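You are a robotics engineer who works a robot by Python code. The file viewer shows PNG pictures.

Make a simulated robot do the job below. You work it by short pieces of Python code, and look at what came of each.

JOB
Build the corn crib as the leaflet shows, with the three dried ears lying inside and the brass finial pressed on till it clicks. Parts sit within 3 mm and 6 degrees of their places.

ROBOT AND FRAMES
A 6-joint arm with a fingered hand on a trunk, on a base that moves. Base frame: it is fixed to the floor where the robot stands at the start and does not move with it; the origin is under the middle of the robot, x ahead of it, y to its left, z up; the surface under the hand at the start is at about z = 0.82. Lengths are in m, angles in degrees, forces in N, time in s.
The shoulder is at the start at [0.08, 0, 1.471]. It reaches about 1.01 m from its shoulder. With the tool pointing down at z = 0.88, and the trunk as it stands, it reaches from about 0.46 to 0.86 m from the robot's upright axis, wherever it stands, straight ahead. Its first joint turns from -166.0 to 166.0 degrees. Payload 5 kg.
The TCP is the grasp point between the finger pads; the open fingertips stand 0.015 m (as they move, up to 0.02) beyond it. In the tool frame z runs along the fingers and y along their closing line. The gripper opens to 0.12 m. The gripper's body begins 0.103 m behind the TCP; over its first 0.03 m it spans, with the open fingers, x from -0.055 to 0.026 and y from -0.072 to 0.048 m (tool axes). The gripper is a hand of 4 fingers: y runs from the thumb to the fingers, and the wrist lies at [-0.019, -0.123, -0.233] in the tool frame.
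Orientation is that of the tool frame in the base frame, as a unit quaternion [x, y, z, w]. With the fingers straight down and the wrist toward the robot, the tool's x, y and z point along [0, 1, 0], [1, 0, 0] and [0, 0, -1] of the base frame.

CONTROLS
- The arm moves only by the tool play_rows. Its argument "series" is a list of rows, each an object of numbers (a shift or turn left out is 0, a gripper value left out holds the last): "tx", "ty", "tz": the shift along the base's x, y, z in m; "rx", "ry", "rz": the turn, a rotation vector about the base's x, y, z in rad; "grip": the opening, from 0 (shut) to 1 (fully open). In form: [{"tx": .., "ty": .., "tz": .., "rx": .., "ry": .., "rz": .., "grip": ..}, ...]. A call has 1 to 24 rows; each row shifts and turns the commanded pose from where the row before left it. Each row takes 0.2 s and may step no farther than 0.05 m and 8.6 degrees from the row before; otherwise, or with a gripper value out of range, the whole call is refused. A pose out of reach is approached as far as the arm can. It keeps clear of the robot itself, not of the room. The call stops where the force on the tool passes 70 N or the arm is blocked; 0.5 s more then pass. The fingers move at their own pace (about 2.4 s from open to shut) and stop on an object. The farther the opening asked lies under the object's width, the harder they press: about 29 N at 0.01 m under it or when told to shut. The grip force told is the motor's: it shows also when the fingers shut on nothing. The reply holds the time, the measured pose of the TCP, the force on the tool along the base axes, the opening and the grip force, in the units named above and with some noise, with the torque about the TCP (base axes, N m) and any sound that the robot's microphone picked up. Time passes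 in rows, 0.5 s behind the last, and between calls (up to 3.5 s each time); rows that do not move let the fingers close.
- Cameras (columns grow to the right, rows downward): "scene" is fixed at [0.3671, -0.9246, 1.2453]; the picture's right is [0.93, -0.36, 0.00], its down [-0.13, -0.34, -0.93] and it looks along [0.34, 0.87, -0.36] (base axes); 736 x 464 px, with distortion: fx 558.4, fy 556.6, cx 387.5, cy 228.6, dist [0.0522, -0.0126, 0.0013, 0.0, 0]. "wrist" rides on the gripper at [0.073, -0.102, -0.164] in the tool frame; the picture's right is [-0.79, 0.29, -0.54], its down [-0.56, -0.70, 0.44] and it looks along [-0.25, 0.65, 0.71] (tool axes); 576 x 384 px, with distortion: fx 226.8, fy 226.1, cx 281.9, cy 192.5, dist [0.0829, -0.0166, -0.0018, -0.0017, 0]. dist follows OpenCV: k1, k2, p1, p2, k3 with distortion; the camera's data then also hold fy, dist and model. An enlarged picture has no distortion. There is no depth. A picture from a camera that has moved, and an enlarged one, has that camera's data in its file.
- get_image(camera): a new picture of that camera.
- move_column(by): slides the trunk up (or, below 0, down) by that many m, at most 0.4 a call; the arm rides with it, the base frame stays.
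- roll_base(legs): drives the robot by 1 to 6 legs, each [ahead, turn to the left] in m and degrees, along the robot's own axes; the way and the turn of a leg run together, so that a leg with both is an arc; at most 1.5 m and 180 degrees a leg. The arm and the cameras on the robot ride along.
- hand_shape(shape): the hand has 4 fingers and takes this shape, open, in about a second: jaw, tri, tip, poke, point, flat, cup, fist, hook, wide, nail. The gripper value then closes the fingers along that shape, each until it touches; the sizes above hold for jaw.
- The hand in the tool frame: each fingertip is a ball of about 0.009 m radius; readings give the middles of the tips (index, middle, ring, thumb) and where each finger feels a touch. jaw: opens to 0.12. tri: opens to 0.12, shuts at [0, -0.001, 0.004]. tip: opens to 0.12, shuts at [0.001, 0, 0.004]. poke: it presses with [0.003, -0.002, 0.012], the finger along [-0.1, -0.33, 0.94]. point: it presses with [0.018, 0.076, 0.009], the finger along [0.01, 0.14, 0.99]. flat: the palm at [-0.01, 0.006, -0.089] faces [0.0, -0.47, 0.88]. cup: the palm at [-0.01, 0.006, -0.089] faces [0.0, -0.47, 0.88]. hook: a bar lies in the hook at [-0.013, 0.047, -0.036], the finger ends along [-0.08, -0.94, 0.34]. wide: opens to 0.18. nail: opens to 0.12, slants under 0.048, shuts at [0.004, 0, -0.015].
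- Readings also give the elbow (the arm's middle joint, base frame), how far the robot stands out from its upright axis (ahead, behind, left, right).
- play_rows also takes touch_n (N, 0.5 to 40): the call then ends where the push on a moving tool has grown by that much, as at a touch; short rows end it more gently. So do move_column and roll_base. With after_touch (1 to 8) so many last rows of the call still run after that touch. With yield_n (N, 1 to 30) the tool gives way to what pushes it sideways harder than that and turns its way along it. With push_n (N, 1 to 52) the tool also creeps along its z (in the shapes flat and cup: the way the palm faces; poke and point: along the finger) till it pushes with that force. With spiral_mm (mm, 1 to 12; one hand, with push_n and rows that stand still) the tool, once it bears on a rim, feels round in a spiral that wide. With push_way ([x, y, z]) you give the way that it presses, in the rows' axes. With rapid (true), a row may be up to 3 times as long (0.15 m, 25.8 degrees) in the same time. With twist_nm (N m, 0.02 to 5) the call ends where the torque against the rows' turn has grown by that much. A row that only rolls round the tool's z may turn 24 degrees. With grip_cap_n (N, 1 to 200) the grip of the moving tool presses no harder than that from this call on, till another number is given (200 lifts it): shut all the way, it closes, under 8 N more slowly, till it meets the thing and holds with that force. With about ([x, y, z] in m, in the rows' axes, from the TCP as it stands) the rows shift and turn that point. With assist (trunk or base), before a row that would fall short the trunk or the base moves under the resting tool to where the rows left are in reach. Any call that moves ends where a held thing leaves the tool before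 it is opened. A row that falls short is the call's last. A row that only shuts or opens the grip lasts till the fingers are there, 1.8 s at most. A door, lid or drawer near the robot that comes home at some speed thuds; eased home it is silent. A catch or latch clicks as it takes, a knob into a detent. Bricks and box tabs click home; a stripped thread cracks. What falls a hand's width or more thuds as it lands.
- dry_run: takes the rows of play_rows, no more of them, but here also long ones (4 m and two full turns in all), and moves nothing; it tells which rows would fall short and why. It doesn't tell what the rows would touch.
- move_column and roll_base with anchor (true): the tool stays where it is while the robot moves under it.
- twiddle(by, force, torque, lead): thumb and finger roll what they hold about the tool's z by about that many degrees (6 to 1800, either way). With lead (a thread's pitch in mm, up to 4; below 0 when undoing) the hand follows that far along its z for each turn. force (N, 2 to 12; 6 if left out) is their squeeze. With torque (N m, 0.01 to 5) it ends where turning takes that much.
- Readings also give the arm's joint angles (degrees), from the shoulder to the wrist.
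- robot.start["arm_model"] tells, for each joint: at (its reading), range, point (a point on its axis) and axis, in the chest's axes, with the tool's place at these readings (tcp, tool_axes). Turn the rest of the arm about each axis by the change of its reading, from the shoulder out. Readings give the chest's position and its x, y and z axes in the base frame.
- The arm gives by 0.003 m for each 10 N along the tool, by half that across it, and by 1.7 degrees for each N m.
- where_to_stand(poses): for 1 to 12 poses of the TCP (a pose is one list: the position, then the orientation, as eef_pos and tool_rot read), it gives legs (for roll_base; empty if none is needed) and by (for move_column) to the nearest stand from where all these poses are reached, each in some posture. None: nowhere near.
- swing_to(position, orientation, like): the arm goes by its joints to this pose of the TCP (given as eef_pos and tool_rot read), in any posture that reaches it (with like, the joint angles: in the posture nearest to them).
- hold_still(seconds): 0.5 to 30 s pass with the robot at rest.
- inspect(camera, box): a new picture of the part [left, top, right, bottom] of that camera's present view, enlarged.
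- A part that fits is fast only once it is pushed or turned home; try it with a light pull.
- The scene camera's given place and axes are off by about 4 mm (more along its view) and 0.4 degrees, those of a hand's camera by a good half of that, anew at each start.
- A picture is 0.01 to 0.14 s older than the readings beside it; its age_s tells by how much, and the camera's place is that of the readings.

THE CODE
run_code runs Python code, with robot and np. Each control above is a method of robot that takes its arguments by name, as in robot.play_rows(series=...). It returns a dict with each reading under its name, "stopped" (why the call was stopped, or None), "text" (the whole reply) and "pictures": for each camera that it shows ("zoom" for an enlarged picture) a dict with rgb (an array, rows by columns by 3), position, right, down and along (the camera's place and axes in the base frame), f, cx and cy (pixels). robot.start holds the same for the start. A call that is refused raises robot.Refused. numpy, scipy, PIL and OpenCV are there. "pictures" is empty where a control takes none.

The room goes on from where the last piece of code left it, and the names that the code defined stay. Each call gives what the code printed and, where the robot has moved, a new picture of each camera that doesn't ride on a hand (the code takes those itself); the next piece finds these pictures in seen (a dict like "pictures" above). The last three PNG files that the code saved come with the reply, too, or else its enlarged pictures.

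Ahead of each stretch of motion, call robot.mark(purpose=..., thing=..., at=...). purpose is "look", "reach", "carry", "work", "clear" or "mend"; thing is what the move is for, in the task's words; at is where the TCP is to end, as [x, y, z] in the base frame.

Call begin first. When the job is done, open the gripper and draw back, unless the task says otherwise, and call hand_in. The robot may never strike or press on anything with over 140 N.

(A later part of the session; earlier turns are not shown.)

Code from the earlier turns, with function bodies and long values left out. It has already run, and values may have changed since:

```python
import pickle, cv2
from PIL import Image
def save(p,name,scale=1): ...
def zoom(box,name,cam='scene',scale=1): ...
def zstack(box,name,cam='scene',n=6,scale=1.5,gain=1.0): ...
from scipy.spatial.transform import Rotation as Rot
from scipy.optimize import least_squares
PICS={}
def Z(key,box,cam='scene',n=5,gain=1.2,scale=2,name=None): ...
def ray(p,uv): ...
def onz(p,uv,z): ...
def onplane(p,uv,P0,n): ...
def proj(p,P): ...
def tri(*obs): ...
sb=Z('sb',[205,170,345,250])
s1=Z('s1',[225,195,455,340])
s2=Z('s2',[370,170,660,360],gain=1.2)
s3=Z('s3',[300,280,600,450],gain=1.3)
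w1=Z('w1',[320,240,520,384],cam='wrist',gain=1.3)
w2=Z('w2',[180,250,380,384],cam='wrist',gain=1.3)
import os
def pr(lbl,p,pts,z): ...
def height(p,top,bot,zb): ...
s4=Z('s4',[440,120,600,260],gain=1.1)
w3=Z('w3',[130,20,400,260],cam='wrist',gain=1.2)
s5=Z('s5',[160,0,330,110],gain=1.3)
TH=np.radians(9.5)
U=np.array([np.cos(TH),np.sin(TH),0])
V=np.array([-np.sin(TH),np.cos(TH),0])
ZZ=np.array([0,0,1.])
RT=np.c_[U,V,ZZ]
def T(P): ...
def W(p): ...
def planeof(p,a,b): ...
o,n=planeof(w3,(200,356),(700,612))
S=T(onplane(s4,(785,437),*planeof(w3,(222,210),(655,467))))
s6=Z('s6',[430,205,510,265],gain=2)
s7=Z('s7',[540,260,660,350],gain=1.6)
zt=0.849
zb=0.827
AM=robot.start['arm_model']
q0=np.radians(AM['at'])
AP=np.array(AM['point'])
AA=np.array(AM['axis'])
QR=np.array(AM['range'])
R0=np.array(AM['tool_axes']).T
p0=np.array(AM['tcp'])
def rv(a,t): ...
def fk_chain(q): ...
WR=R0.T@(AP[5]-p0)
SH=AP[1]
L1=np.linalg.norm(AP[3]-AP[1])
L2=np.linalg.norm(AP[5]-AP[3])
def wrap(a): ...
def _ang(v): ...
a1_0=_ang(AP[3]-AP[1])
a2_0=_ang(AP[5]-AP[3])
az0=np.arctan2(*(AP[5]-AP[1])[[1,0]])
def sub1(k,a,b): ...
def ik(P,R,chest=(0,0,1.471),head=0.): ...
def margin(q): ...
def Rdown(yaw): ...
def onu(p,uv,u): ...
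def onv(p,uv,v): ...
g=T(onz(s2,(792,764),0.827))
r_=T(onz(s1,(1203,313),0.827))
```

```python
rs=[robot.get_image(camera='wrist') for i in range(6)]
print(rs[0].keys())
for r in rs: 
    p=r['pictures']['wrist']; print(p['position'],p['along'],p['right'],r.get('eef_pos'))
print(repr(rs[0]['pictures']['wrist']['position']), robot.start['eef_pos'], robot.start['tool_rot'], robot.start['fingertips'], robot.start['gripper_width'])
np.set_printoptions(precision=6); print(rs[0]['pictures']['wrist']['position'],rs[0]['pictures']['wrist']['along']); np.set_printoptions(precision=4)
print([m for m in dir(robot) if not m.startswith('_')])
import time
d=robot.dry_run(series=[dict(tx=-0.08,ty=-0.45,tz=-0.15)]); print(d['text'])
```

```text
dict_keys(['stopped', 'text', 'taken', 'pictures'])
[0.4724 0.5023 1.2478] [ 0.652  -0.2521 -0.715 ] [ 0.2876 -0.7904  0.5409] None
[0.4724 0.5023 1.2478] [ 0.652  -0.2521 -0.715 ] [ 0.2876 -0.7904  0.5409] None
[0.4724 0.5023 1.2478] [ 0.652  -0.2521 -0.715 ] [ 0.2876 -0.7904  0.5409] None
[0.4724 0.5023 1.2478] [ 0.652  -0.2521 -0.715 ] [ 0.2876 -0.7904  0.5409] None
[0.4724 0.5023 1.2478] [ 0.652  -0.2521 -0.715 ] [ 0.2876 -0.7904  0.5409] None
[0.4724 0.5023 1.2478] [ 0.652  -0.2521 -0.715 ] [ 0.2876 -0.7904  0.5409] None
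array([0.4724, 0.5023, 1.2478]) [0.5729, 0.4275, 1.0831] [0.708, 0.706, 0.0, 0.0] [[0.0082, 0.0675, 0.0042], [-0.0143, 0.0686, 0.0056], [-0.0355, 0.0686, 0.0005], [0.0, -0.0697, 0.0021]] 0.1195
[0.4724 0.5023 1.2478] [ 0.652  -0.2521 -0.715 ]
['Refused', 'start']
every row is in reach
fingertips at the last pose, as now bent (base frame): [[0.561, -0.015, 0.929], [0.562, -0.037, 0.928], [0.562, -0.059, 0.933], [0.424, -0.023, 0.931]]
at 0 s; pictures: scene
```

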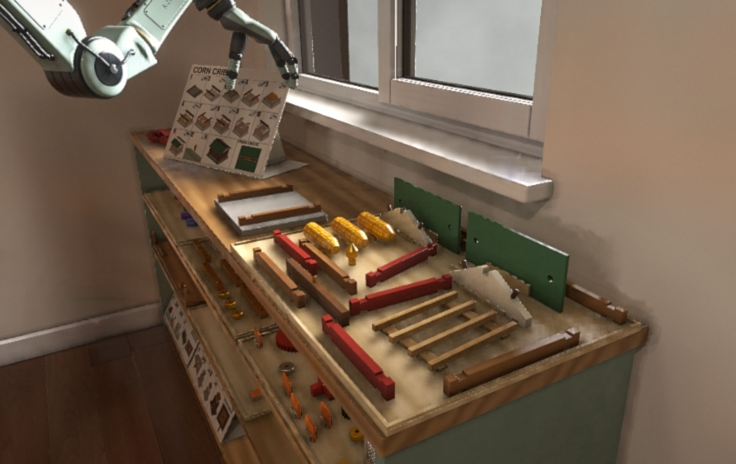

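```python
from scipy.spatial.transform import Slerp
ST=dict(P=np.array(robot.start['eef_pos']),R=Rot.from_quat(robot.start['tool_rot']).as_matrix(),g=1.0,r=robot.start)
LOG=[]
def rpose(r): return np.array(r['eef_pos']),Rot.from_quat(r['tool_rot']).as_matrix()
def RTd(yaw=0,lean=0,pitch=0):
    # hand pointing down; yaw of tool y from the shelf's u; lean: fingertips swing toward tool +y; pitch: toward tool +x
    return Rdown(np.degrees(TH)+yaw)@rv([1,0,0],np.radians(-lean))@rv([0,1,0],np.radians(pitch))
def show(r,full=False):
    P,R=rpose(r); e=np.degrees(RT.T@Rot.from_matrix(R@ST['R'].T).as_rotvec())
    print('t',r['t'],'uvz',T(P),'err',np.round(T(P-ST['P'])*1000,1),np.round(e,2),'F',np.round(T(r['contact_force']),1),'M',np.round(T(r['wrist_torque']),2),'w',r['gripper_width'],'gf',r['gripper_force'],'STOP:'+str(r['stopped']) if r['stopped'] else '')
    for l in r['text'].split('\n'):
        if full or any(k in l.lower() for k in ('touch','sound','click','short','thud','feel','sank','left the','heard')): print('   ',l)
def rows_for(wps,v=0.04,w=7.0,ease=True,P=None,R=None,g=None):
    # wps: (uvz, R or None, grip in m or None); one flowing path with rounded corners
    P=ST['P'] if P is None else P; R=ST['R'] if R is None else R; g=ST['g'] if g is None else g
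    Ps=[P];Rs=[R];gs=[g]
    for wp in wps:
        wp=list(wp)+[None]*(3-len(wp))
        Ps.append(W(wp[0]) if wp[0] is not None else Ps[-1]); Rs.append(wp[1] if wp[1] is not None else Rs[-1]); gs.append(wp[2]/0.12 if wp[2] is not None else gs[-1])
    Ps=np.array(Ps)
    d=[max(np.linalg.norm(Ps[i+1]-Ps[i])/v,np.degrees(Rot.from_matrix(Rs[i+1]@Rs[i].T).magnitude())/w,1e-3) for i in range(len(wps))]
    s=np.r_[0,np.cumsum(d)]; L=s[-1]
    if ease and L>1:
        n=int(np.ceil(L+1.4)); wt=np.ones(n); wt[0]=0.45; wt[-1]=0.35
        if n>3: wt[-2]=0.8
    else: n=max(1,int(np.ceil(L-1e-6))); wt=np.ones(n)
    ss=np.cumsum(wt)/wt.sum()*L; ss[-1]=L
    sl=Slerp(s,Rot.from_matrix(np.array(Rs))); rows=[]; poses=[]; Pp,Rp=P,R
    for x in ss:
        Pn=np.array([np.interp(x,s,Ps[:,k]) for k in range(3)]); Rn=sl(x).as_matrix(); gn=float(np.interp(x,s,gs))
        t=Pn-Pp; r=Rot.from_matrix(Rn@Rp.T).as_rotvec()
        row=dict(tx=float(t[0]),ty=float(t[1]),tz=float(t[2]),rx=float(r[0]),ry=float(r[1]),rz=float(r[2]))
        if max(gs)-min(gs)>1e-6: row['grip']=float(np.clip(gn,0,1))
        rows.append(row); poses.append((Pn,Rn,gn)); Pp,Rp=Pn,Rn
    return rows,poses
def chest(): 
    r=ST['r']; return np.array(r['chest position']),r['robot x, y, heading'][2]
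def check(poses,c=None,h=None):
    if c is None: c,h=chest()
    m=[]
    for P,R,g in poses:
        s=ik(P,R,c,h); m.append(margin(s[0]) if s else -999)
    return np.round(m).astype(int)
def play(rows,quiet=False,**kw):
    r=robot.play_rows(series=rows,**kw); ST['r']=r; LOG.append(r)
    for row in rows:
        ST['P']=ST['P']+[row.get(k,0) for k in ('tx','ty','tz')]; ST['R']=Rot.from_rotvec([row.get(k,0) for k in ('rx','ry','rz')]).as_matrix()@ST['R']
        if 'grip' in row: ST['g']=row['grip']
    if not quiet: show(r)
    if r['stopped'] or any(k in kw for k in ('push_n','yield_n')): ST['P'],ST['R']=rpose(r)
    return r
def go(wps,v=0.04,w=7.0,ease=True,force=False,pre=[],post=[],**kw):
    rows,poses=rows_for(wps,v,w,ease); m=check(poses)
    if m.min()<1 and not force: raise RuntimeError('reach %s'%m)
    rows=pre+rows+post
    while rows:
        r=play(rows[:24],**kw); rows=rows[24:]
        if r['stopped']: break
    return r
def mark(purpose,thing,uvz): robot.mark(purpose=purpose,thing=thing,at=[float(x) for x in W(uvz)])
def shape(s):
    r=robot.hand_shape(shape=s); ST['r']=r; ST['g']=1.0; LOG.append(r); return r
def wpic(key,scale=2,gain=1.15,n=4,cam='wrist',save_=True):
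    ps=[robot.get_image(camera=cam)['pictures'][cam] for i in range(n)]
    p=dict(ps[0]); p['rgb']=np.clip(np.mean([q['rgb'].astype(float) for q in ps],0)*gain,0,255).astype(np.uint8); p['scale']=scale; PICS[key]=p
    if save_: save(p,key+'.png',scale)
    return p
mark('reach','first brown log',[0.5615,-0.21,0.843])
r=shape('tri'); show(r,True)
r=go([([0.575,0.20,1.00],RTd(0),0.06)])
print(r['text'])
wpic('wa')
```

```text
t 0.9 uvz [0.6355 0.3271 1.0832] err [-0.1  0.   0.1] [ 0.07 -0.09  0.  ] F [ 0.1 -0.4 -0.1] M [-0.    0.03  0.  ] w 0.1188 gf 0.1 
    t: 0.9
    eef_pos: [0.5728, 0.4275, 1.0832]
    tool_rot: [0.708, 0.706, 0.001, 0.0]
    contact_force: [0.2, -0.4, -0.1]
    wrist_torque: [-0.01, 0.03, 0.0]
    gripper_width: 0.1188
    gripper_force: 0.1
    shape: tri
    fingertips: [[0.0112, 0.0675, 0.0046], [-0.0118, 0.0688, 0.0046], [-0.0337, -0.0073, -0.0632], [0.0001, -0.0702, 0.0022]]
    joint angles: [-47.8, 32.7, 0.0, 93.1, -26.7, -98.0, 37.5]
    elbow: [0.2482, 0.1888, 1.1502]
    trunk travel left (down, up): [-0.75, 0.09]
    robot x, y, heading: [-0.0002, -0.0014, 0.0]
    stands out: [0.665, 0.296, 0.518, 0.338]
    chest position: [-0.0012, -0.0013, 1.4714]
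    chest axes: [[1.0, 0.0, 0.0], [0.0, 1.0, -0.0001], [0.0, 0.0001, 1.0]]
t 2.6 uvz [0.5756 0.1994 1.0001] err [ 0.6 -0.6  0.1] [0.34 0.13 0.32] F [-0.5 -0.8  0.5] M [0.01 0.01 0.05] w 0.0626 gf 0.0 
t: 2.6
eef_pos: [0.5348, 0.2917, 1.0001]
tool_rot: [0.644, 0.765, 0.001, -0.003]
contact_force: [-0.4, -0.9, 0.5]
wrist_torque: [0.01, 0.01, 0.05]
gripper_width: 0.0626
gripper_force: 0.0
shape: tri
fingertips: [[0.0113, 0.0397, 0.0045], [-0.0123, 0.0392, 0.0048], [-0.0333, -0.0078, -0.0645], [-0.0007, -0.0414, 0.0044]]
joint angles: [-36.7, 10.9, 0.0, 112.6, -15.6, -89.6, 22.5]
elbow: [0.1734, 0.0701, 1.0775]
joints allow a turn about the tool's z of: [60.0, -110.0]
trunk travel left (down, up): [-0.75, 0.09]
robot x, y, heading: [-0.0002, -0.0014, 0.0]
stands out: [0.617, 0.296, 0.361, 0.338]
chest position: [-0.0012, -0.0014, 1.4714]
chest axes: [[1.0, 0.0, 0.0], [0.0, 1.0, -0.0001], [0.0, 0.0001, 1.0]]
at 3 s; pictures: scene, wa.png
```

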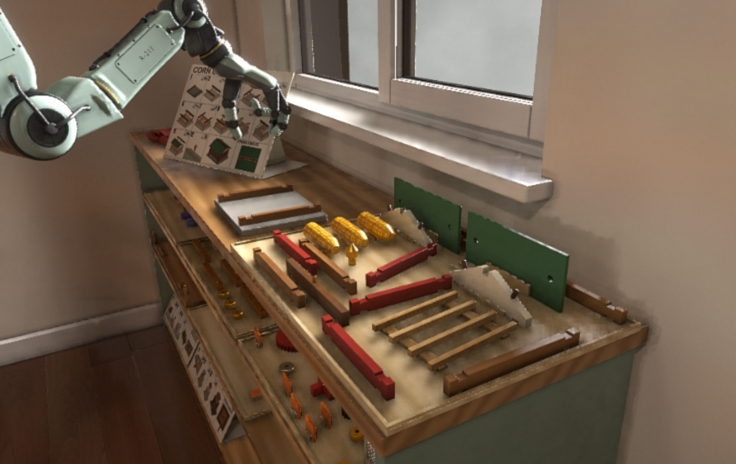

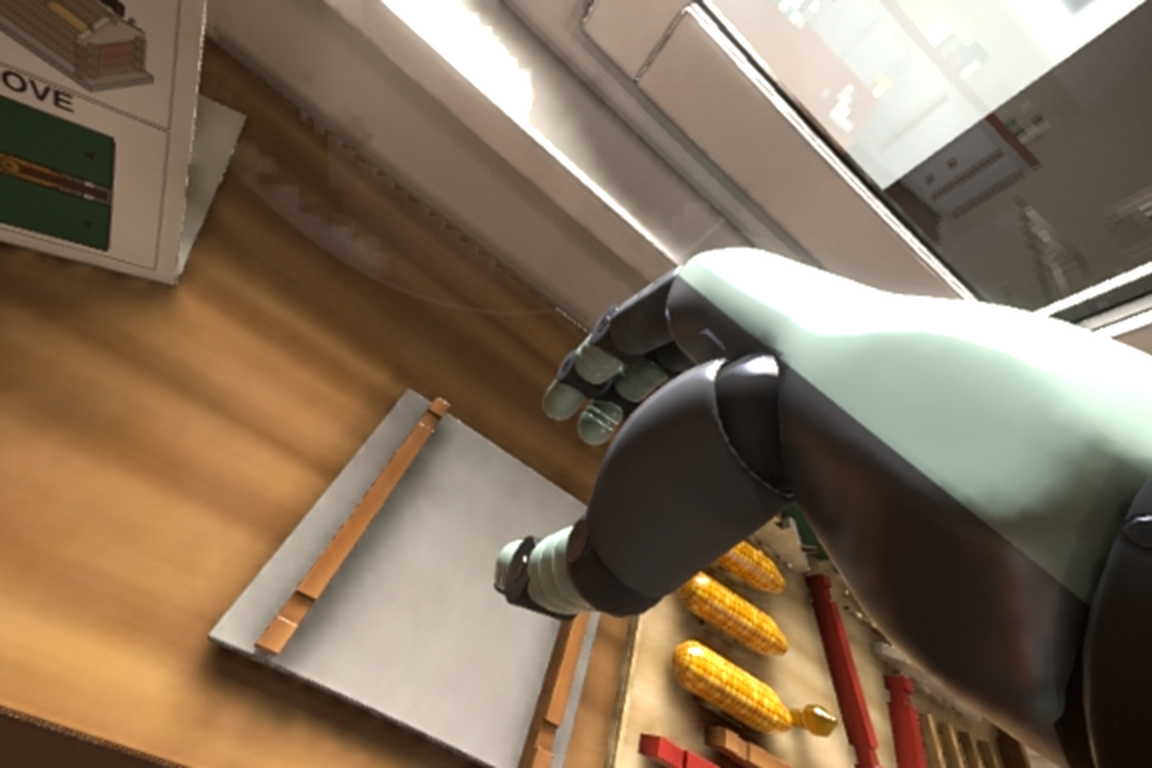

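```python
def ZZp(key,box,cam,n=2,gain=1.15,scale=2,sv=False):
    ps=[robot.inspect(camera=cam,box=[int(round(b)) for b in box])['pictures']['zoom'] for i in range(n)]
    p=dict(ps[0]); p['rgb']=np.clip(np.mean([q['rgb'].astype(float) for q in ps],0)*gain,0,255).astype(np.uint8); p['scale']=scale; p['cam']=cam; p['stop']=len(LOG); p['r']=ST['r']; PICS[key]=p
    if sv: save(p,key+'.png',scale)
    return p
for k in ['sb','s1','s2','s3','s4','s5','s6','s7','g1','g2']: PICS[k].update(cam='scene',stop=0,r=robot.start)
for k in ['w1','w2','w3']: PICS[k].update(cam='wrist',stop=0,r=robot.start)
PICS['wa'].update(cam='wrist',stop=len(LOG),r=ST['r'])
t0=time.time()
ZZp('wa1',[90,270,220,360],'wrist',sv=True); ZZp('wa2',[150,180,290,280],'wrist'); ZZp('wa3',[220,295,350,384],'wrist'); ZZp('wa4',[310,260,500,384],'wrist'); ZZp('wa5',[100,0,340,170],'wrist')
ZZp('h1',[190,30,320,145],'scene',sv=True,gain=1.5); ZZp('wah',[230,120,420,320],'wrist',sv=True,gain=1.5)
print(time.time()-t0)
```

```text
9.964988946914673
at 3 s; pictures: wa1.png, h1.png, wah.png
```

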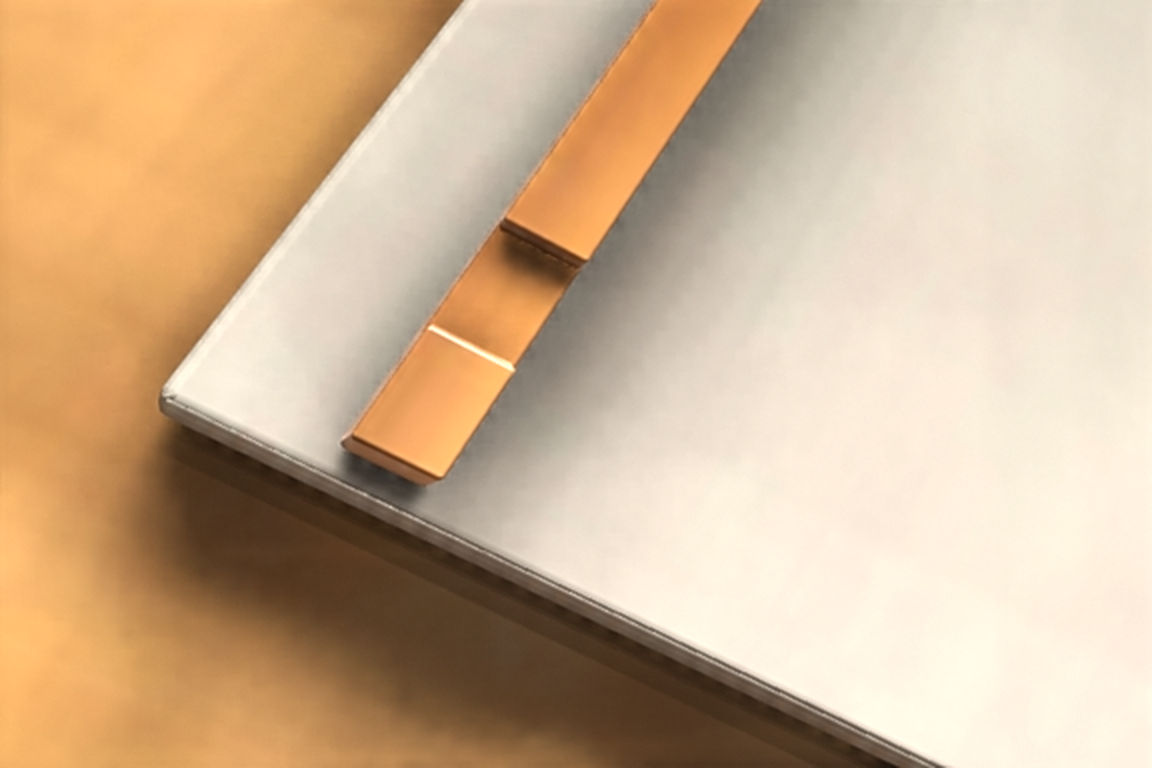

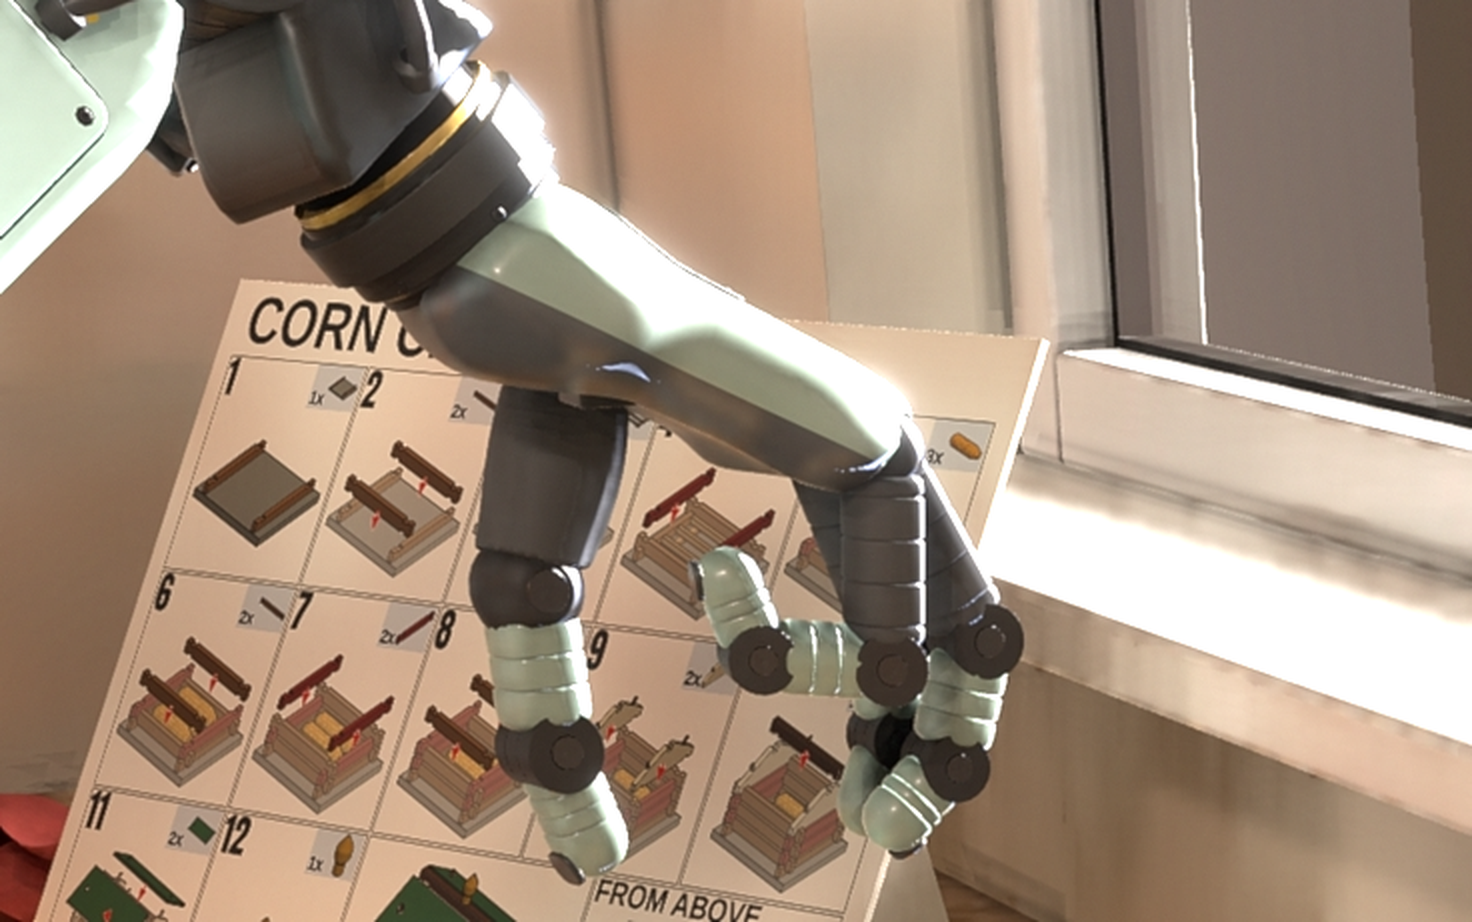

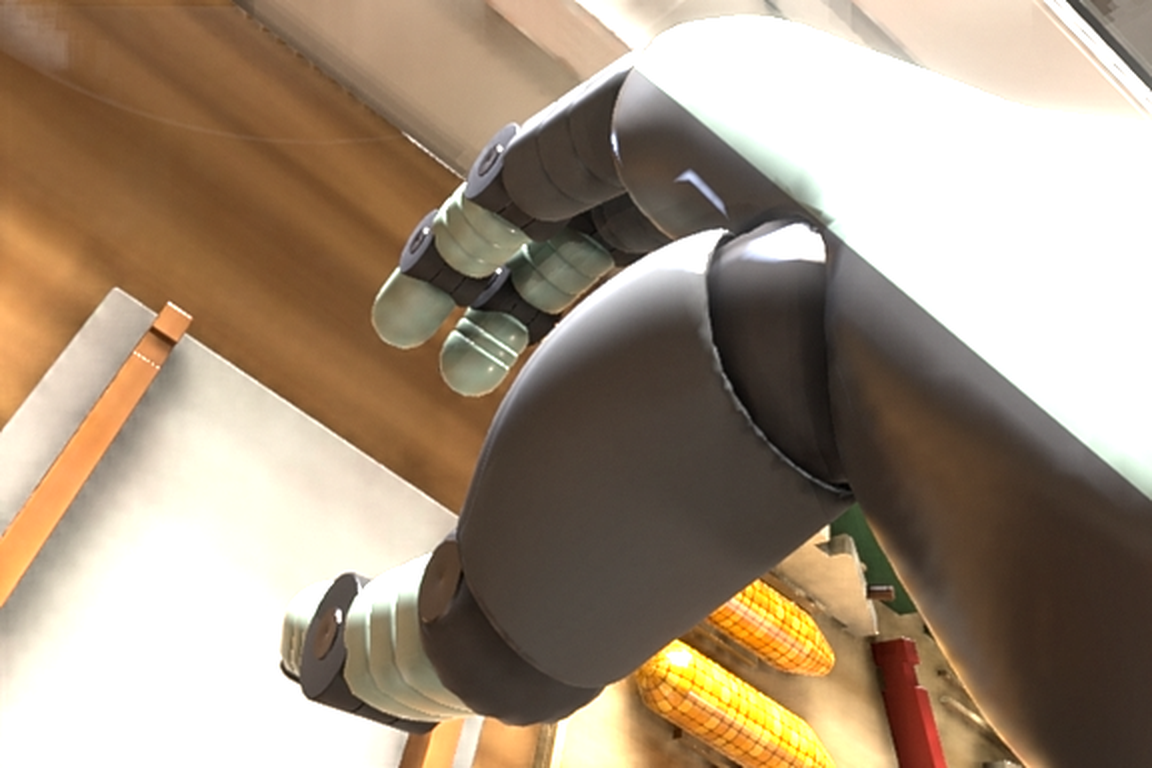

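```python
def intool(p,uv,x):
    P,R=rpose(p['r']); X=onplane(p,uv,P+R@[x,0,0],R[:,0]); return np.round(R.T@(X-P)*1000,1)
h1=PICS['h1']
for l,uv,x in [('mid PIP',(995,638),-0.021),('mid DIP',(958,769),-0.021),('mid tip',(897,818),-0.012),('th MCP',(552,592),-0.011),('th IP',(570,753),-0.010),('th tip',(592,838),0),('th base',(560,400),0),('ring PIP',(897,670),-0.043),('ring DIP',(763,661),-0.043),('ring tip',(732,582),-0.033),('ring MCP',(885,450),-0.034),
   ('back1',(908,410),-0.02),('back2',(745,298),-0.02),('back3',(560,183),-0.02),('heel',(450,365),-0.02),('flange lo',(305,250),-0.02),('flange hi',(540,110),-0.02),('wrist lo',(238,222),-0.02)]:
    print(l,intool(h1,uv,x))
print('open')
for l,uv,x in [('ring PIP',(1120,508),-0.045),('ring DIP',(1145,630),-0.045),('ring tip',(1133,700),-0.0355),('th MCP',(668,467),-0.011),('th IP',(635,622),-0.010),('th tip',(607,715),0),('idx PIP',(1032,522),-0.001),('idx DIP',(1076,630),-0.001)]:
    print(l,intool(PICS['s5'],uv,x))
P,R=rpose(ST['r']); wah=PICS['wah']
for l,uv in [('idx PIP',(490,160)),('idx DIP',(420,238))]: print(l,intool(wah,uv,0.021))
print('idx tip',intool(wah,(410,312),0.0113),'mid tip',intool(wah,(479,357),-0.0123))
for l,uv in [('th IP',(325,633)),('th MCP',(442,580))]: print(l,intool(wah,uv,0.011))
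```

```text
mid PIP [-21.   65.6 -49.6]
mid DIP [-21.   52.9 -15.7]
mid tip [-12.   38.1  -2.4]
th MCP [-11.  -49.1 -69.1]
th IP [-10.  -48.2 -27.7]
th tip [ -0.  -41.7  -3. ]
th base [   0.   -39.4 -115.2]
ring PIP [-43.   29.8 -47.5]
ring DIP [-43.   -5.7 -52.7]
ring tip [-33.   -9.  -71.6]
ring MCP [ -34.    33.8 -102.1]
back1 [ -20.    45.8 -110. ]
back2 [ -20.     4.5 -140. ]
back3 [ -20.   -40.1 -169.3]
heel [ -20.   -71.5 -127.3]
flange lo [ -20.  -103.5 -155.8]
flange hi [ -20.   -43.4 -186.5]
wrist lo [ -20.  -118.4 -162.8]
open
ring PIP [-45.   66.  -58.1]
ring DIP [-45.   70.9 -26. ]
ring tip [-35.5  68.4  -6.4]
th MCP [-11.  -48.  -69.3]
th IP [-10.  -60.3 -29.5]
th tip [  0.  -69.1  -4.3]
idx PIP [ -1.   50.2 -51.5]
idx DIP [ -1.   60.6 -22.1]
idx PIP [ 21.   66.4 -32.8]
idx DIP [21.  56.5 -6.4]
idx tip [11.3 44.6  6.3] mid tip [-12.3  45.8   6.8]
th IP [ 11.  -46.7 -13.9]
th MCP [ 11.  -44.2 -50.2]
at 3 s; pictures: none, as the robot has not moved
```

```python
src=r'''
from scipy.ndimage import map_coordinates, gaussian_filter
import copy
PR={}   # parameters, mm and degrees
for c in 'sw':
    for i in range(6): PR[c+'c%d'%i]=0.
def cor(p,pr=None):
    pr=PR if pr is None else pr
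    c='s' if p['cam']=='scene' else 'w'
    d=np.array([pr[c+'c%d'%i] for i in range(6)])
    if c=='w': d=d+np.array([pr.get('st%d_%d'%(p['stop'],i),0.) for i in range(6)])
    R=np.c_[p['right'],p['down'],p['along']]; u_,_,v_=np.linalg.svd(R); R=u_@v_
    q=dict(p); q['position']=p['position']+R@d[:3]/1000; R=R@Rot.from_rotvec(np.radians(d[3:])).as_matrix()
    q['right'],q['down'],q['along']=R.T; return q
def logprof(L,h,a,nw,nd,top=True,bot=True,ndb=None):
    ndb=nd if ndb is None else ndb
    P=[(-L/2,0)]
    if bot:
        for s in (-a,a): P+=[(s-nw/2,0),(s-nw/2,ndb),(s+nw/2,ndb),(s+nw/2,0)]
    P+=[(L/2,0),(L/2,h)]
    if top:
        for s in (a,-a): P+=[(s+nw/2,h),(s+nw/2,h-nd),(s-nw/2,h-nd),(s-nw/2,h)]
    return np.array(P+[(-L/2,h)],float)
def boxprof(x0,x1,z0,z1): return np.array([(x0,z0),(x1,z0),(x1,z1),(x0,z1)],float)
def prisms(kind,d):
    # list of (profile in x,z (ccw), y0, y1)
    w=d['w']
    if kind=='B': return [(logprof(d['LB'],d['h'],d['aB'],d['nw'],d['nd']),-w/2,w/2)]
    if kind=='R': return [(logprof(d['LR'],d['h'],d['aR'],d['nw'],d['nd']),-w/2,w/2)]
    if kind=='ridge': return [(logprof(d['LB'],d['hr'],d['aB'],d['nw'],d['ndr'],top=False),-w/2,w/2)]
    if kind=='base':
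        s=logprof(d['LR'],d['hs'],d['aR'],d['nw'],d['nd'],bot=False)
        return [(boxprof(-d['pl']/2,d['pl']/2,-d['pt'],0),-d['pw']/2,d['pw']/2),(s,-d['aB']-w/2,-d['aB']+w/2),(s,d['aB']-w/2,d['aB']+w/2)]
    if kind=='gable':
        L=d['LR'];a=d['aR'];nw=d['nw'];nd=d['nd'];H=d['gH'];e=d['ge'];t=d['gt'];n=d['gn']
        P=[(-L/2,0)]
        for s in (-a,a): P+=[(s-nw/2,0),(s-nw/2,nd),(s+nw/2,nd),(s+nw/2,0)]
        P+=[(L/2,0),(L/2,e),(t,H),(nw/2,H),(nw/2,H-n),(-nw/2,H-n),(-nw/2,H),(-t,H),(-L/2,e)]
        return [(np.array(P,float),-w/2,w/2)]
    if kind=='board': return [(boxprof(-d['bl']/2,d['bl']/2,-d['bw']/2,d['bw']/2),-d['bt']/2,d['bt']/2)]
    if kind=='floor':
        o=[(boxprof(-d['fl']/2,d['fl']/2,d['fb'],d['fh']),k*d['fp']-d['fw']/2,k*d['fp']+d['fw']/2) for k in (-1.5,-.5,.5,1.5)]
        return o+[(boxprof(s*d['fa']-d['fc']/2,s*d['fa']+d['fc']/2,0,d['fb']),-d['fW']/2,d['fW']/2) for s in (-1,1)]
    if kind=='tray':
        L,Wd,t,h=d['tl'],d['tw'],d['tt'],d['th']
        return [(boxprof(-L/2,L/2,-3,h),-Wd/2,-Wd/2+t),(boxprof(-L/2,L/2,-3,h),Wd/2-t,Wd/2),(boxprof(-L/2,-L/2+t,-3,h),-Wd/2+t,Wd/2-t),(boxprof(L/2-t,L/2,-3,h),-Wd/2+t,Wd/2-t)]
PARTS={}
def addpart(n,kind,u,v,z,yaw,roll=0,pitch=0,ontray=False):
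    PARTS[n]=dict(kind=kind,ontray=ontray)
    for k,x in zip(('u','v','z','yaw','roll','pitch'),(u,v,z,yaw,roll,pitch)): PR[n+'.'+k]=float(x)
def ppose(n,pr=None):
    pr=PR if pr is None else pr
    z=pr[n+'.z']+(pr['ztray'] if PARTS[n]['ontray'] else 0)
    return W(np.array([pr[n+'.u'],pr[n+'.v'],z])/1000),RT@Rot.from_euler('ZYX',[pr[n+'.yaw'],pr[n+'.pitch'],pr[n+'.roll']],degrees=True).as_matrix()
def setpose(n,P,R):
    PARTS[n]['ontray']=False; e=Rot.from_matrix(RT.T@R).as_euler('ZYX',degrees=True)
    for k,x in zip(('u','v','z','yaw','pitch','roll'),list(T(P)*1000)+list(e)): PR[n+'.'+k]=float(x)
def pstr(n): return n+' '+' '.join('%s %.2f'%(k,PR[n+'.'+k]+(PR['ztray'] if k=='z' and PARTS[n]['ontray'] else 0)) for k in ('u','v','z','yaw','pitch','roll'))
def edges(n,pr=None):
    pr=PR if pr is None else pr
    A=[];B=[]
    for prof,y0,y1 in prisms(PARTS[n]['kind'],pr):
        m=len(prof); a=np.c_[prof[:,0],np.full(m,y0),prof[:,1]]; b=np.c_[prof[:,0],np.full(m,y1),prof[:,1]]
        A+=[a,b,a]; B+=[np.roll(a,-1,0),np.roll(b,-1,0),b]
    P,R=ppose(n,pr); return np.vstack(A)/1000@R.T+P,np.vstack(B)/1000@R.T+P
def inpoly(x,z,prof):
    c=np.zeros(len(x),bool)
    for (x0,z0),(x1,z1) in zip(prof,np.roll(prof,-1,0)):
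        if z0!=z1: c^=((z0>z)!=(z1>z))&(x<(x1-x0)*(z-z0)/(z1-z0)+x0)
    return c
CAPS={}
def segdist(X,C,a,b):
    # distance between segments X->C (many) and a->b
    d1=C-X; d2=b-a; r=X-a; A=(d1*d1).sum(1); e=max(d2@d2,1e-12); f=r@d2; c=(d1*r).sum(1); bb=d1@d2
    s=np.clip((bb*f-c*e)/np.maximum(A*e-bb*bb,1e-18),0,1); t=np.clip((bb*s+f)/e,0,1); s=np.clip((bb*t-c)/A,0,1)
    return np.linalg.norm(X+d1*s[:,None]-a-np.outer(t,d2),axis=1)
def hand_caps(r=None,tips=None):
    # capsules in the tool frame (m)
    tips=np.array(r['fingertips'] if tips is None else tips)*1000; C=[]
    for tip,M in zip(tips[:3],[(11.5,35,-88),(-11.5,38,-93),(-34,34,-94)]):
        M=np.array(M,float); d=tip-M; dist=np.linalg.norm(d); l=np.array([52,33,19.5])
        bs=np.linspace(0,1.9,96); best=None
        e=l[0]+l[1]*np.exp(1j*bs*0.9)+l[2]*np.exp(1j*bs*1.75); i=np.argmin(abs(abs(e)-dist)); b=bs[i]; sc=dist/abs(e[i])
        ex=d/dist; ey=np.cross([1,0,0],ex); ey/=np.linalg.norm(ey); rot=np.exp(-1j*np.angle(e[i]))*sc
        j1=l[0]*rot; j2=j1+l[1]*np.exp(1j*b*0.9)*rot
        J1=M+ex*j1.real+ey*j1.imag; J2=M+ex*j2.real+ey*j2.imag
        C+=[(M,J1,11),(J1,J2,10.3),(J2,tip,9.2)]
    M=np.array([0,-47,-62.]); tip=tips[3]; d=tip-M; dist=np.linalg.norm(d); l1,l2=42,27
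    a=np.arccos(np.clip((l1*l1+dist*dist-l2*l2)/(2*l1*dist),-1,1)); ex=d/dist; ey=np.cross([1,0,0],ex); ey/=np.linalg.norm(ey); J=M+l1*(ex*np.cos(a)+ey*np.sin(a))
    C+=[(np.array([0,-38,-115.]),M+[0,2,-14],19),(M+[0,2,-14],M,14.5),(M,J,12.5),(J,tip,10)]
    for x in (12,-15,-43): C+=[(np.array([x,31,-95.]),np.array([x*0.8-3,-50,-140.]),17)]
    C+=[(np.array([-19,-68,-160.]),np.array([-19,-123,-233.]),42)]
    return [(a/1000,b/1000,r_/1000) for a,b,r_ in C]
def visible(X,p,names,hand=True):
    C=p['position']; vis=np.ones(len(X),bool)
    for n in names:
        P,R=ppose(n); x=(X-P)@R*1000; c=(C-P)@R*1000; d=c-x; d/=np.linalg.norm(d,axis=1)[:,None]
        for prof,y0,y1 in prisms(PARTS[n]['kind'],PR):
            with np.errstate(all='ignore'):
                for y in (y0,y1):
                    t=(y-x[:,1])/d[:,1]; q=x+d*t[:,None]; vis&=~((t>0.05)&inpoly(q[:,0],q[:,2],prof))
                for a,b in zip(prof,np.roll(prof,-1,0)):
                    e=b-a; nn=np.array([e[1],-e[0]]); t=((a-x[:,[0,2]])@nn)/(d[:,[0,2]]@nn); q=x+d*t[:,None]; s=(q[:,[0,2]]-a)@e/(e@e)
                    vis&=~((t>0.05)&(s>=0)&(s<=1)&(q[:,1]>=y0)&(q[:,1]<=y1))
    caps=list(sum(CAPS.values(),[]))
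    if hand:
        P,R=rpose(p['r']); caps+=[(P+R@a,P+R@b,r_+0.002) for a,b,r_ in hand_caps(p['r'])]
    for a,b,r_ in caps: vis&=segdist(X,np.tile(C,(len(X),1)),a,b)>r_
    return vis
def proj1(q,X):
    q=dict(q); q['scale']=1; return proj(q,X)
def samples(n,p,occ,step=7):
    q=cor(p); A,B=edges(n); H,Wd=p['rgb'].shape[:2]
    ok=((A-q['position'])@q['along']>0.02)&((B-q['position'])@q['along']>0.02)
    la=np.linalg.norm(proj1(q,A)-proj1(q,B),axis=1); I=[];S=[]
    for i in np.where(ok)[0]:
        if la[i]<4: continue
        m=int(np.clip(la[i]/step,1,200)); I+=[i]*m; S+=list((np.arange(m)+.5)/m)
    if not I: return np.zeros(0,int),np.zeros(0)
    I=np.array(I);S=np.array(S); X=A[I]+(B-A)[I]*S[:,None]; uv=proj1(q,X)
    D=X-q['position']; k=(uv[:,0]>3)&(uv[:,0]<Wd-4)&(uv[:,1]>3)&(uv[:,1]<H-4)&(D@q['along']>0.45*np.linalg.norm(D,axis=1))
    I,S,X=I[k],S[k],X[k]
    if len(I): k=visible(X,q,occ); I,S=I[k],S[k]
    return I,S
def match(n,p,occ,rad_mm):
    I,S=samples(n,p,occ)
    if len(I)<2: return None
    q=cor(p); A,B=edges(n); X=A[I]+(B-A)[I]*S[:,None]; uv=proj1(q,X); e=(B-A)[I]; e/=np.linalg.norm(e,axis=1)[:,None]
    tg=proj1(q,X+e*1e-4)-uv; tg/=np.linalg.norm(tg,axis=1)[:,None]; nr=np.c_[-tg[:,1],tg[:,0]]
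    ppm=q['f']/((X-q['position'])@q['along'])/1000; rad=np.maximum(rad_mm*ppm,1.5); K=int(np.ceil(rad.max()))+2; ks=np.arange(-K,K+.01,.5)
    if 'lin' not in p: p['lin']=gaussian_filter(np.sqrt(p['rgb'].astype(np.float32)+12),(0.8,0.8,0))
    prof=0
    for t in (-2,0,2):
        xy=uv[:,None,:]+nr[:,None,:]*ks[None,:,None]+tg[:,None,:]*t
        prof=prof+np.stack([map_coordinates(p['lin'][...,c],[xy[...,1],xy[...,0]],order=1,mode='nearest') for c in range(3)],-1)/3
    g=np.linalg.norm(prof[:,2:]-prof[:,:-2],axis=2); kk=ks[1:-1]
    pk=np.zeros_like(g,bool); pk[:,1:-1]=(g[:,1:-1]>=g[:,2:])&(g[:,1:-1]>=g[:,:-2])
    sc=np.sqrt(g)*pk*np.exp(-0.5*(kk[None]/(0.75*rad[:,None]))**2)*(abs(kk[None])<=rad[:,None]); j=np.clip(sc.argmax(1),1,len(kk)-2); a=np.arange(len(j))
    g0,g1,g2=g[a,j-1],g[a,j],g[a,j+1]; off=kk[j]+0.5*np.clip(0.5*(g0-g2)/np.minimum(g0-2*g1+g2,-1e-9),-1,1)
    ok=(sc.max(1)>0)&(g1>0.12)
    if ok.sum()<2: return None
    cnt=np.bincount(I)[I]; wt=np.minimum(g1/0.5,1)*np.minimum(1,np.sqrt(10/cnt))
    return dict(n=n,p=p,I=I[ok],S=S[ok],uv=(uv+nr*off[:,None])[ok],nr=nr[ok],wt=wt[ok],ppm=ppm[ok])
def fit(pairs,free,rads=(3,2,1.2,0.8),prior={},occ=None,pts=[],verbose=True):
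    # pairs: (picture, [part names]); free: parameter names; prior: name -> (mean, sigma)
    for k in free: PR.setdefault(k,0.)
    for rad in rads:
        Ms=[m for p,ns in pairs for n in ns for m in [match(n,p,ns+(occ or []),rad)] if m]
        def res(x,raw=False):
            pr=dict(PR); pr.update(zip(free,x)); E={};Q={};out=[]
            for m in Ms:
                if m['n'] not in E: E[m['n']]=edges(m['n'],pr)
                if id(m['p']) not in Q: Q[id(m['p'])]=cor(m['p'],pr)
                A,B=E[m['n']]; X=A[m['I']]+(B-A)[m['I']]*m['S'][:,None]
                d=((proj1(Q[id(m['p'])],X)-m['uv'])*m['nr']).sum(1)
                if raw: out.append(d/m['ppm']); continue
                e=d/np.maximum(0.7,0.25*rad*m['ppm']); out.append(m['wt']*np.sign(e)*np.sqrt(np.log1p(e*e))*0.6)
            if raw: return out
            for p,uv,fn,sg in pts: out.append((proj(cor(p,pr),fn(pr))[0]-uv)/sg)
            out.append(np.array([(pr[k]-mu)/sg for k,(mu,sg) in prior.items()]))
            return np.concatenate(out)
        x0=np.array([PR[k] for k in free])
        def jac(x):
            r0=res(x); J=np.empty((len(r0),len(x)))
            for i in range(len(x)): y=x.copy(); y[i]+=1e-3; J[:,i]=(res(y)-r0)/1e-3
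            return J
        s=least_squares(res,x0,jac=jac,max_nfev=8,x_scale=1.0); PR.update(zip(free,map(float,s.x)))
    sd=np.sqrt(np.diag(np.linalg.pinv(s.jac.T@s.jac))); raw=res(s.x,True); a=np.concatenate(raw)
    if verbose: print('fit n=%d med|res| %.2f mm'%(len(a),np.median(abs(a))),' '.join('%s=%.2f(%.2f)'%(k,x,e) for k,x,e in zip(free,s.x,sd) if not k.startswith('st')))
    return Ms,raw
def overlay(p,names,fn,scale=2,occ=None,hand=False,extra=[]):
    q=cor(p); q['scale']=scale; im=cv2.resize(p['rgb'],None,fx=scale,fy=scale,interpolation=cv2.INTER_CUBIC)
    for n in names:
        I,S=samples(n,p,names+(occ or []),step=2.5)
        if not len(I): continue
        A,B=edges(n)
        for x,y in proj(q,A[I]+(B-A)[I]*S[:,None]): cv2.circle(im,(int(round(x*8)),int(round(y*8))),7,(0,255,255),-1,cv2.LINE_AA,3)
    if hand:
        P,R=rpose(p['r'])
        for a,b,r_ in hand_caps(p['r']):
            for X in (P+R@a,P+R@b):
                dz=(X-q['position'])@q['along']
                if dz>0.03: x,y=proj(q,X)[0]; cv2.circle(im,(int(x),int(y)),int(r_/dz*q['f']*scale),(255,0,255),1,cv2.LINE_AA)
    for X in extra:
        x,y=proj(q,X)[0]; cv2.drawMarker(im,(int(round(x)),int(round(y))),(0,255,0),cv2.MARKER_CROSS,14,1)
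    if fn: Image.fromarray(im).save(fn)
    return im
'''
open('vis.py','w').write(src); exec(src)
PR.update(w=11,h=22.5,LB=213,LR=179,aB=86.5,aR=69,nw=14,nd=4.3,hs=17.5,pl=186,pw=222,pt=14,hr=24,ndr=6,gH=55,ge=13,gt=15,gn=10,bl=226,bw=92,bt=6,fl=161,fb=6,fh=14,fp=38.3,fw=7,fa=59,fc=14,fW=122,ztray=824,tl=420,tw=588,tt=5,th=7)
# point based first calibration
wa,wa1=PICS['wa'],PICS['wa1']
addpart('base','base',581,173,836,0)
def bp(x,y,z): 
    def f(pr):
        P,R=ppose('base',pr); return P+R@np.array([x(pr),y(pr),z(pr)])/1000
    return f
def sill(sx,sy,side,top=1): return bp(lambda d:sx*d['LR']/2,lambda d:sy*d['aB']+side*d['w']/2,lambda d:top*d['hs'])
def plate(sx,sy): return bp(lambda d:sx*d['pl']/2,lambda d:sy*d['pw']/2,lambda d:0)
def tipf(p,i): 
    P,R=rpose(p['r']); return lambda pr:P+R@np.array(p['r']['fingertips'][i])
PTS=[(sb,(344,530),sill(-1,-1,1),2),(sb,(360,548),sill(-1,-1,-1),2),(sb,(1222,398),sill(1,-1,-1),2),(sb,(1198,382),sill(1,-1,1),2),(sb,(126,293),sill(-1,1,1),2),(sb,(138,306),sill(-1,1,-1),2),(sb,(925,186),sill(1,1,-1),2),(sb,(909,175),sill(1,1,1),2),
(sb,(368,632),sill(-1,-1,-1,0),2),(sb,(1224,475),sill(1,-1,-1,0),2),(sb,(97,353),plate(-1,1),3),(sb,(381,677),plate(-1,-1),3),(sb,(1282,511),plate(1,-1),3),
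(w2,(838,345),plate(1,-1),3),(w2,(829,334),sill(1,-1,-1),2),(w2,(802,326),sill(1,-1,1),2),(w2,(413,177),sill(1,1,-1),2),(w2,(381,165),sill(1,1,1),2),(w2,(301,141),plate(1,1),3),
(wa1,(349,437),sill(-1,1,1),2),(wa1,(442,479),sill(-1,1,-1),2),(wa1,(160,398),plate(-1,1),4),(PICS['wah'],(168,301),sill(1,1,1),2),(PICS['wah'],(193,317),sill(1,1,-1),2),(PICS['wah'],(116,287),plate(1,1),2),
(h1,(897,818),tipf(h1,1),6),(h1,(592,838),tipf(h1,3),6),(h1,(732,582),tipf(h1,2),6),(s5,(607,715),tipf(s5,3),6),(s5,(1133,700),tipf(s5,2),6)]
CAMF=['sc%d'%i for i in range(6)]+['wc%d'%i for i in range(6)]
CPRI={**{'sc%d'%i:(0,s) for i,s in enumerate([3,3,5,.35,.35,.35])},**{'wc%d'%i:(0,s) for i,s in enumerate([2,2,3,.2,.2,.2])}}
free=CAMF+['base.u','base.v','base.z','base.yaw','LR','aB','w','hs','pl','pw']
def res(x):
    pr=dict(PR); pr.update(zip(free,x))
    return np.concatenate([(proj(cor(p,pr),fn(pr))[0]-uv)/sg for p,uv,fn,sg in PTS]+[[(pr[k]-m)/s for k,(m,s) in CPRI.items()]])
s=least_squares(res,[PR[k] for k in free]); PR.update(zip(free,map(float,s.x))); print({k:round(PR[k],2) for k in free}); print(np.round(s.fun,1))
overlay(sb,['base'],'a.png'); overlay(wa,['base'],'b.png',hand=True); overlay(h1,[],'c.png',hand=True);
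```

```text
{'sc0': 0.86, 'sc1': 2.06, 'sc2': -2.32, 'sc3': -0.27, 'sc4': 0.0, 'sc5': 0.14, 'wc0': -1.4, 'wc1': 0.04, 'wc2': -0.11, 'wc3': 0.06, 'wc4': -0.03, 'wc5': -0.16, 'base.u': 579.32, 'base.v': 170.95, 'base.z': 835.93, 'base.yaw': -1.19, 'LR': 177.03, 'aB': 84.77, 'w': 11.66, 'hs': 17.69, 'pl': 184.1, 'pw': 222.8}
[-0.6 -0.3 -0.2 -0.1 -0.4 -0.3  0.4 -0.3 -0.  -0.   0.7  0.8  0.4  0.5 -0.6 -0.5  0.4  1.3  0.6  2.1 -0.5 -2.  -0.  -1.4  0.  -1.5  0.3 -0.3 -0.6 -0.1  0.3
 -0.8  0.6  0.5  0.2  0.3  0.4  0.7  0.7 -0.4 -1.   0.3  0.1 -0.1 -0.   0.4 -0.3  0.7 -0.5 -0.8  0.3  0.1  0.1  0.5  0.4  0.4 -0.9 -0.2 -0.6 -0.2  0.3  0.7
 -0.5 -0.8  0.   0.4 -0.7  0.  -0.   0.3 -0.1 -0.8]
at 3 s; pictures: a.png, b.png, c.png
```

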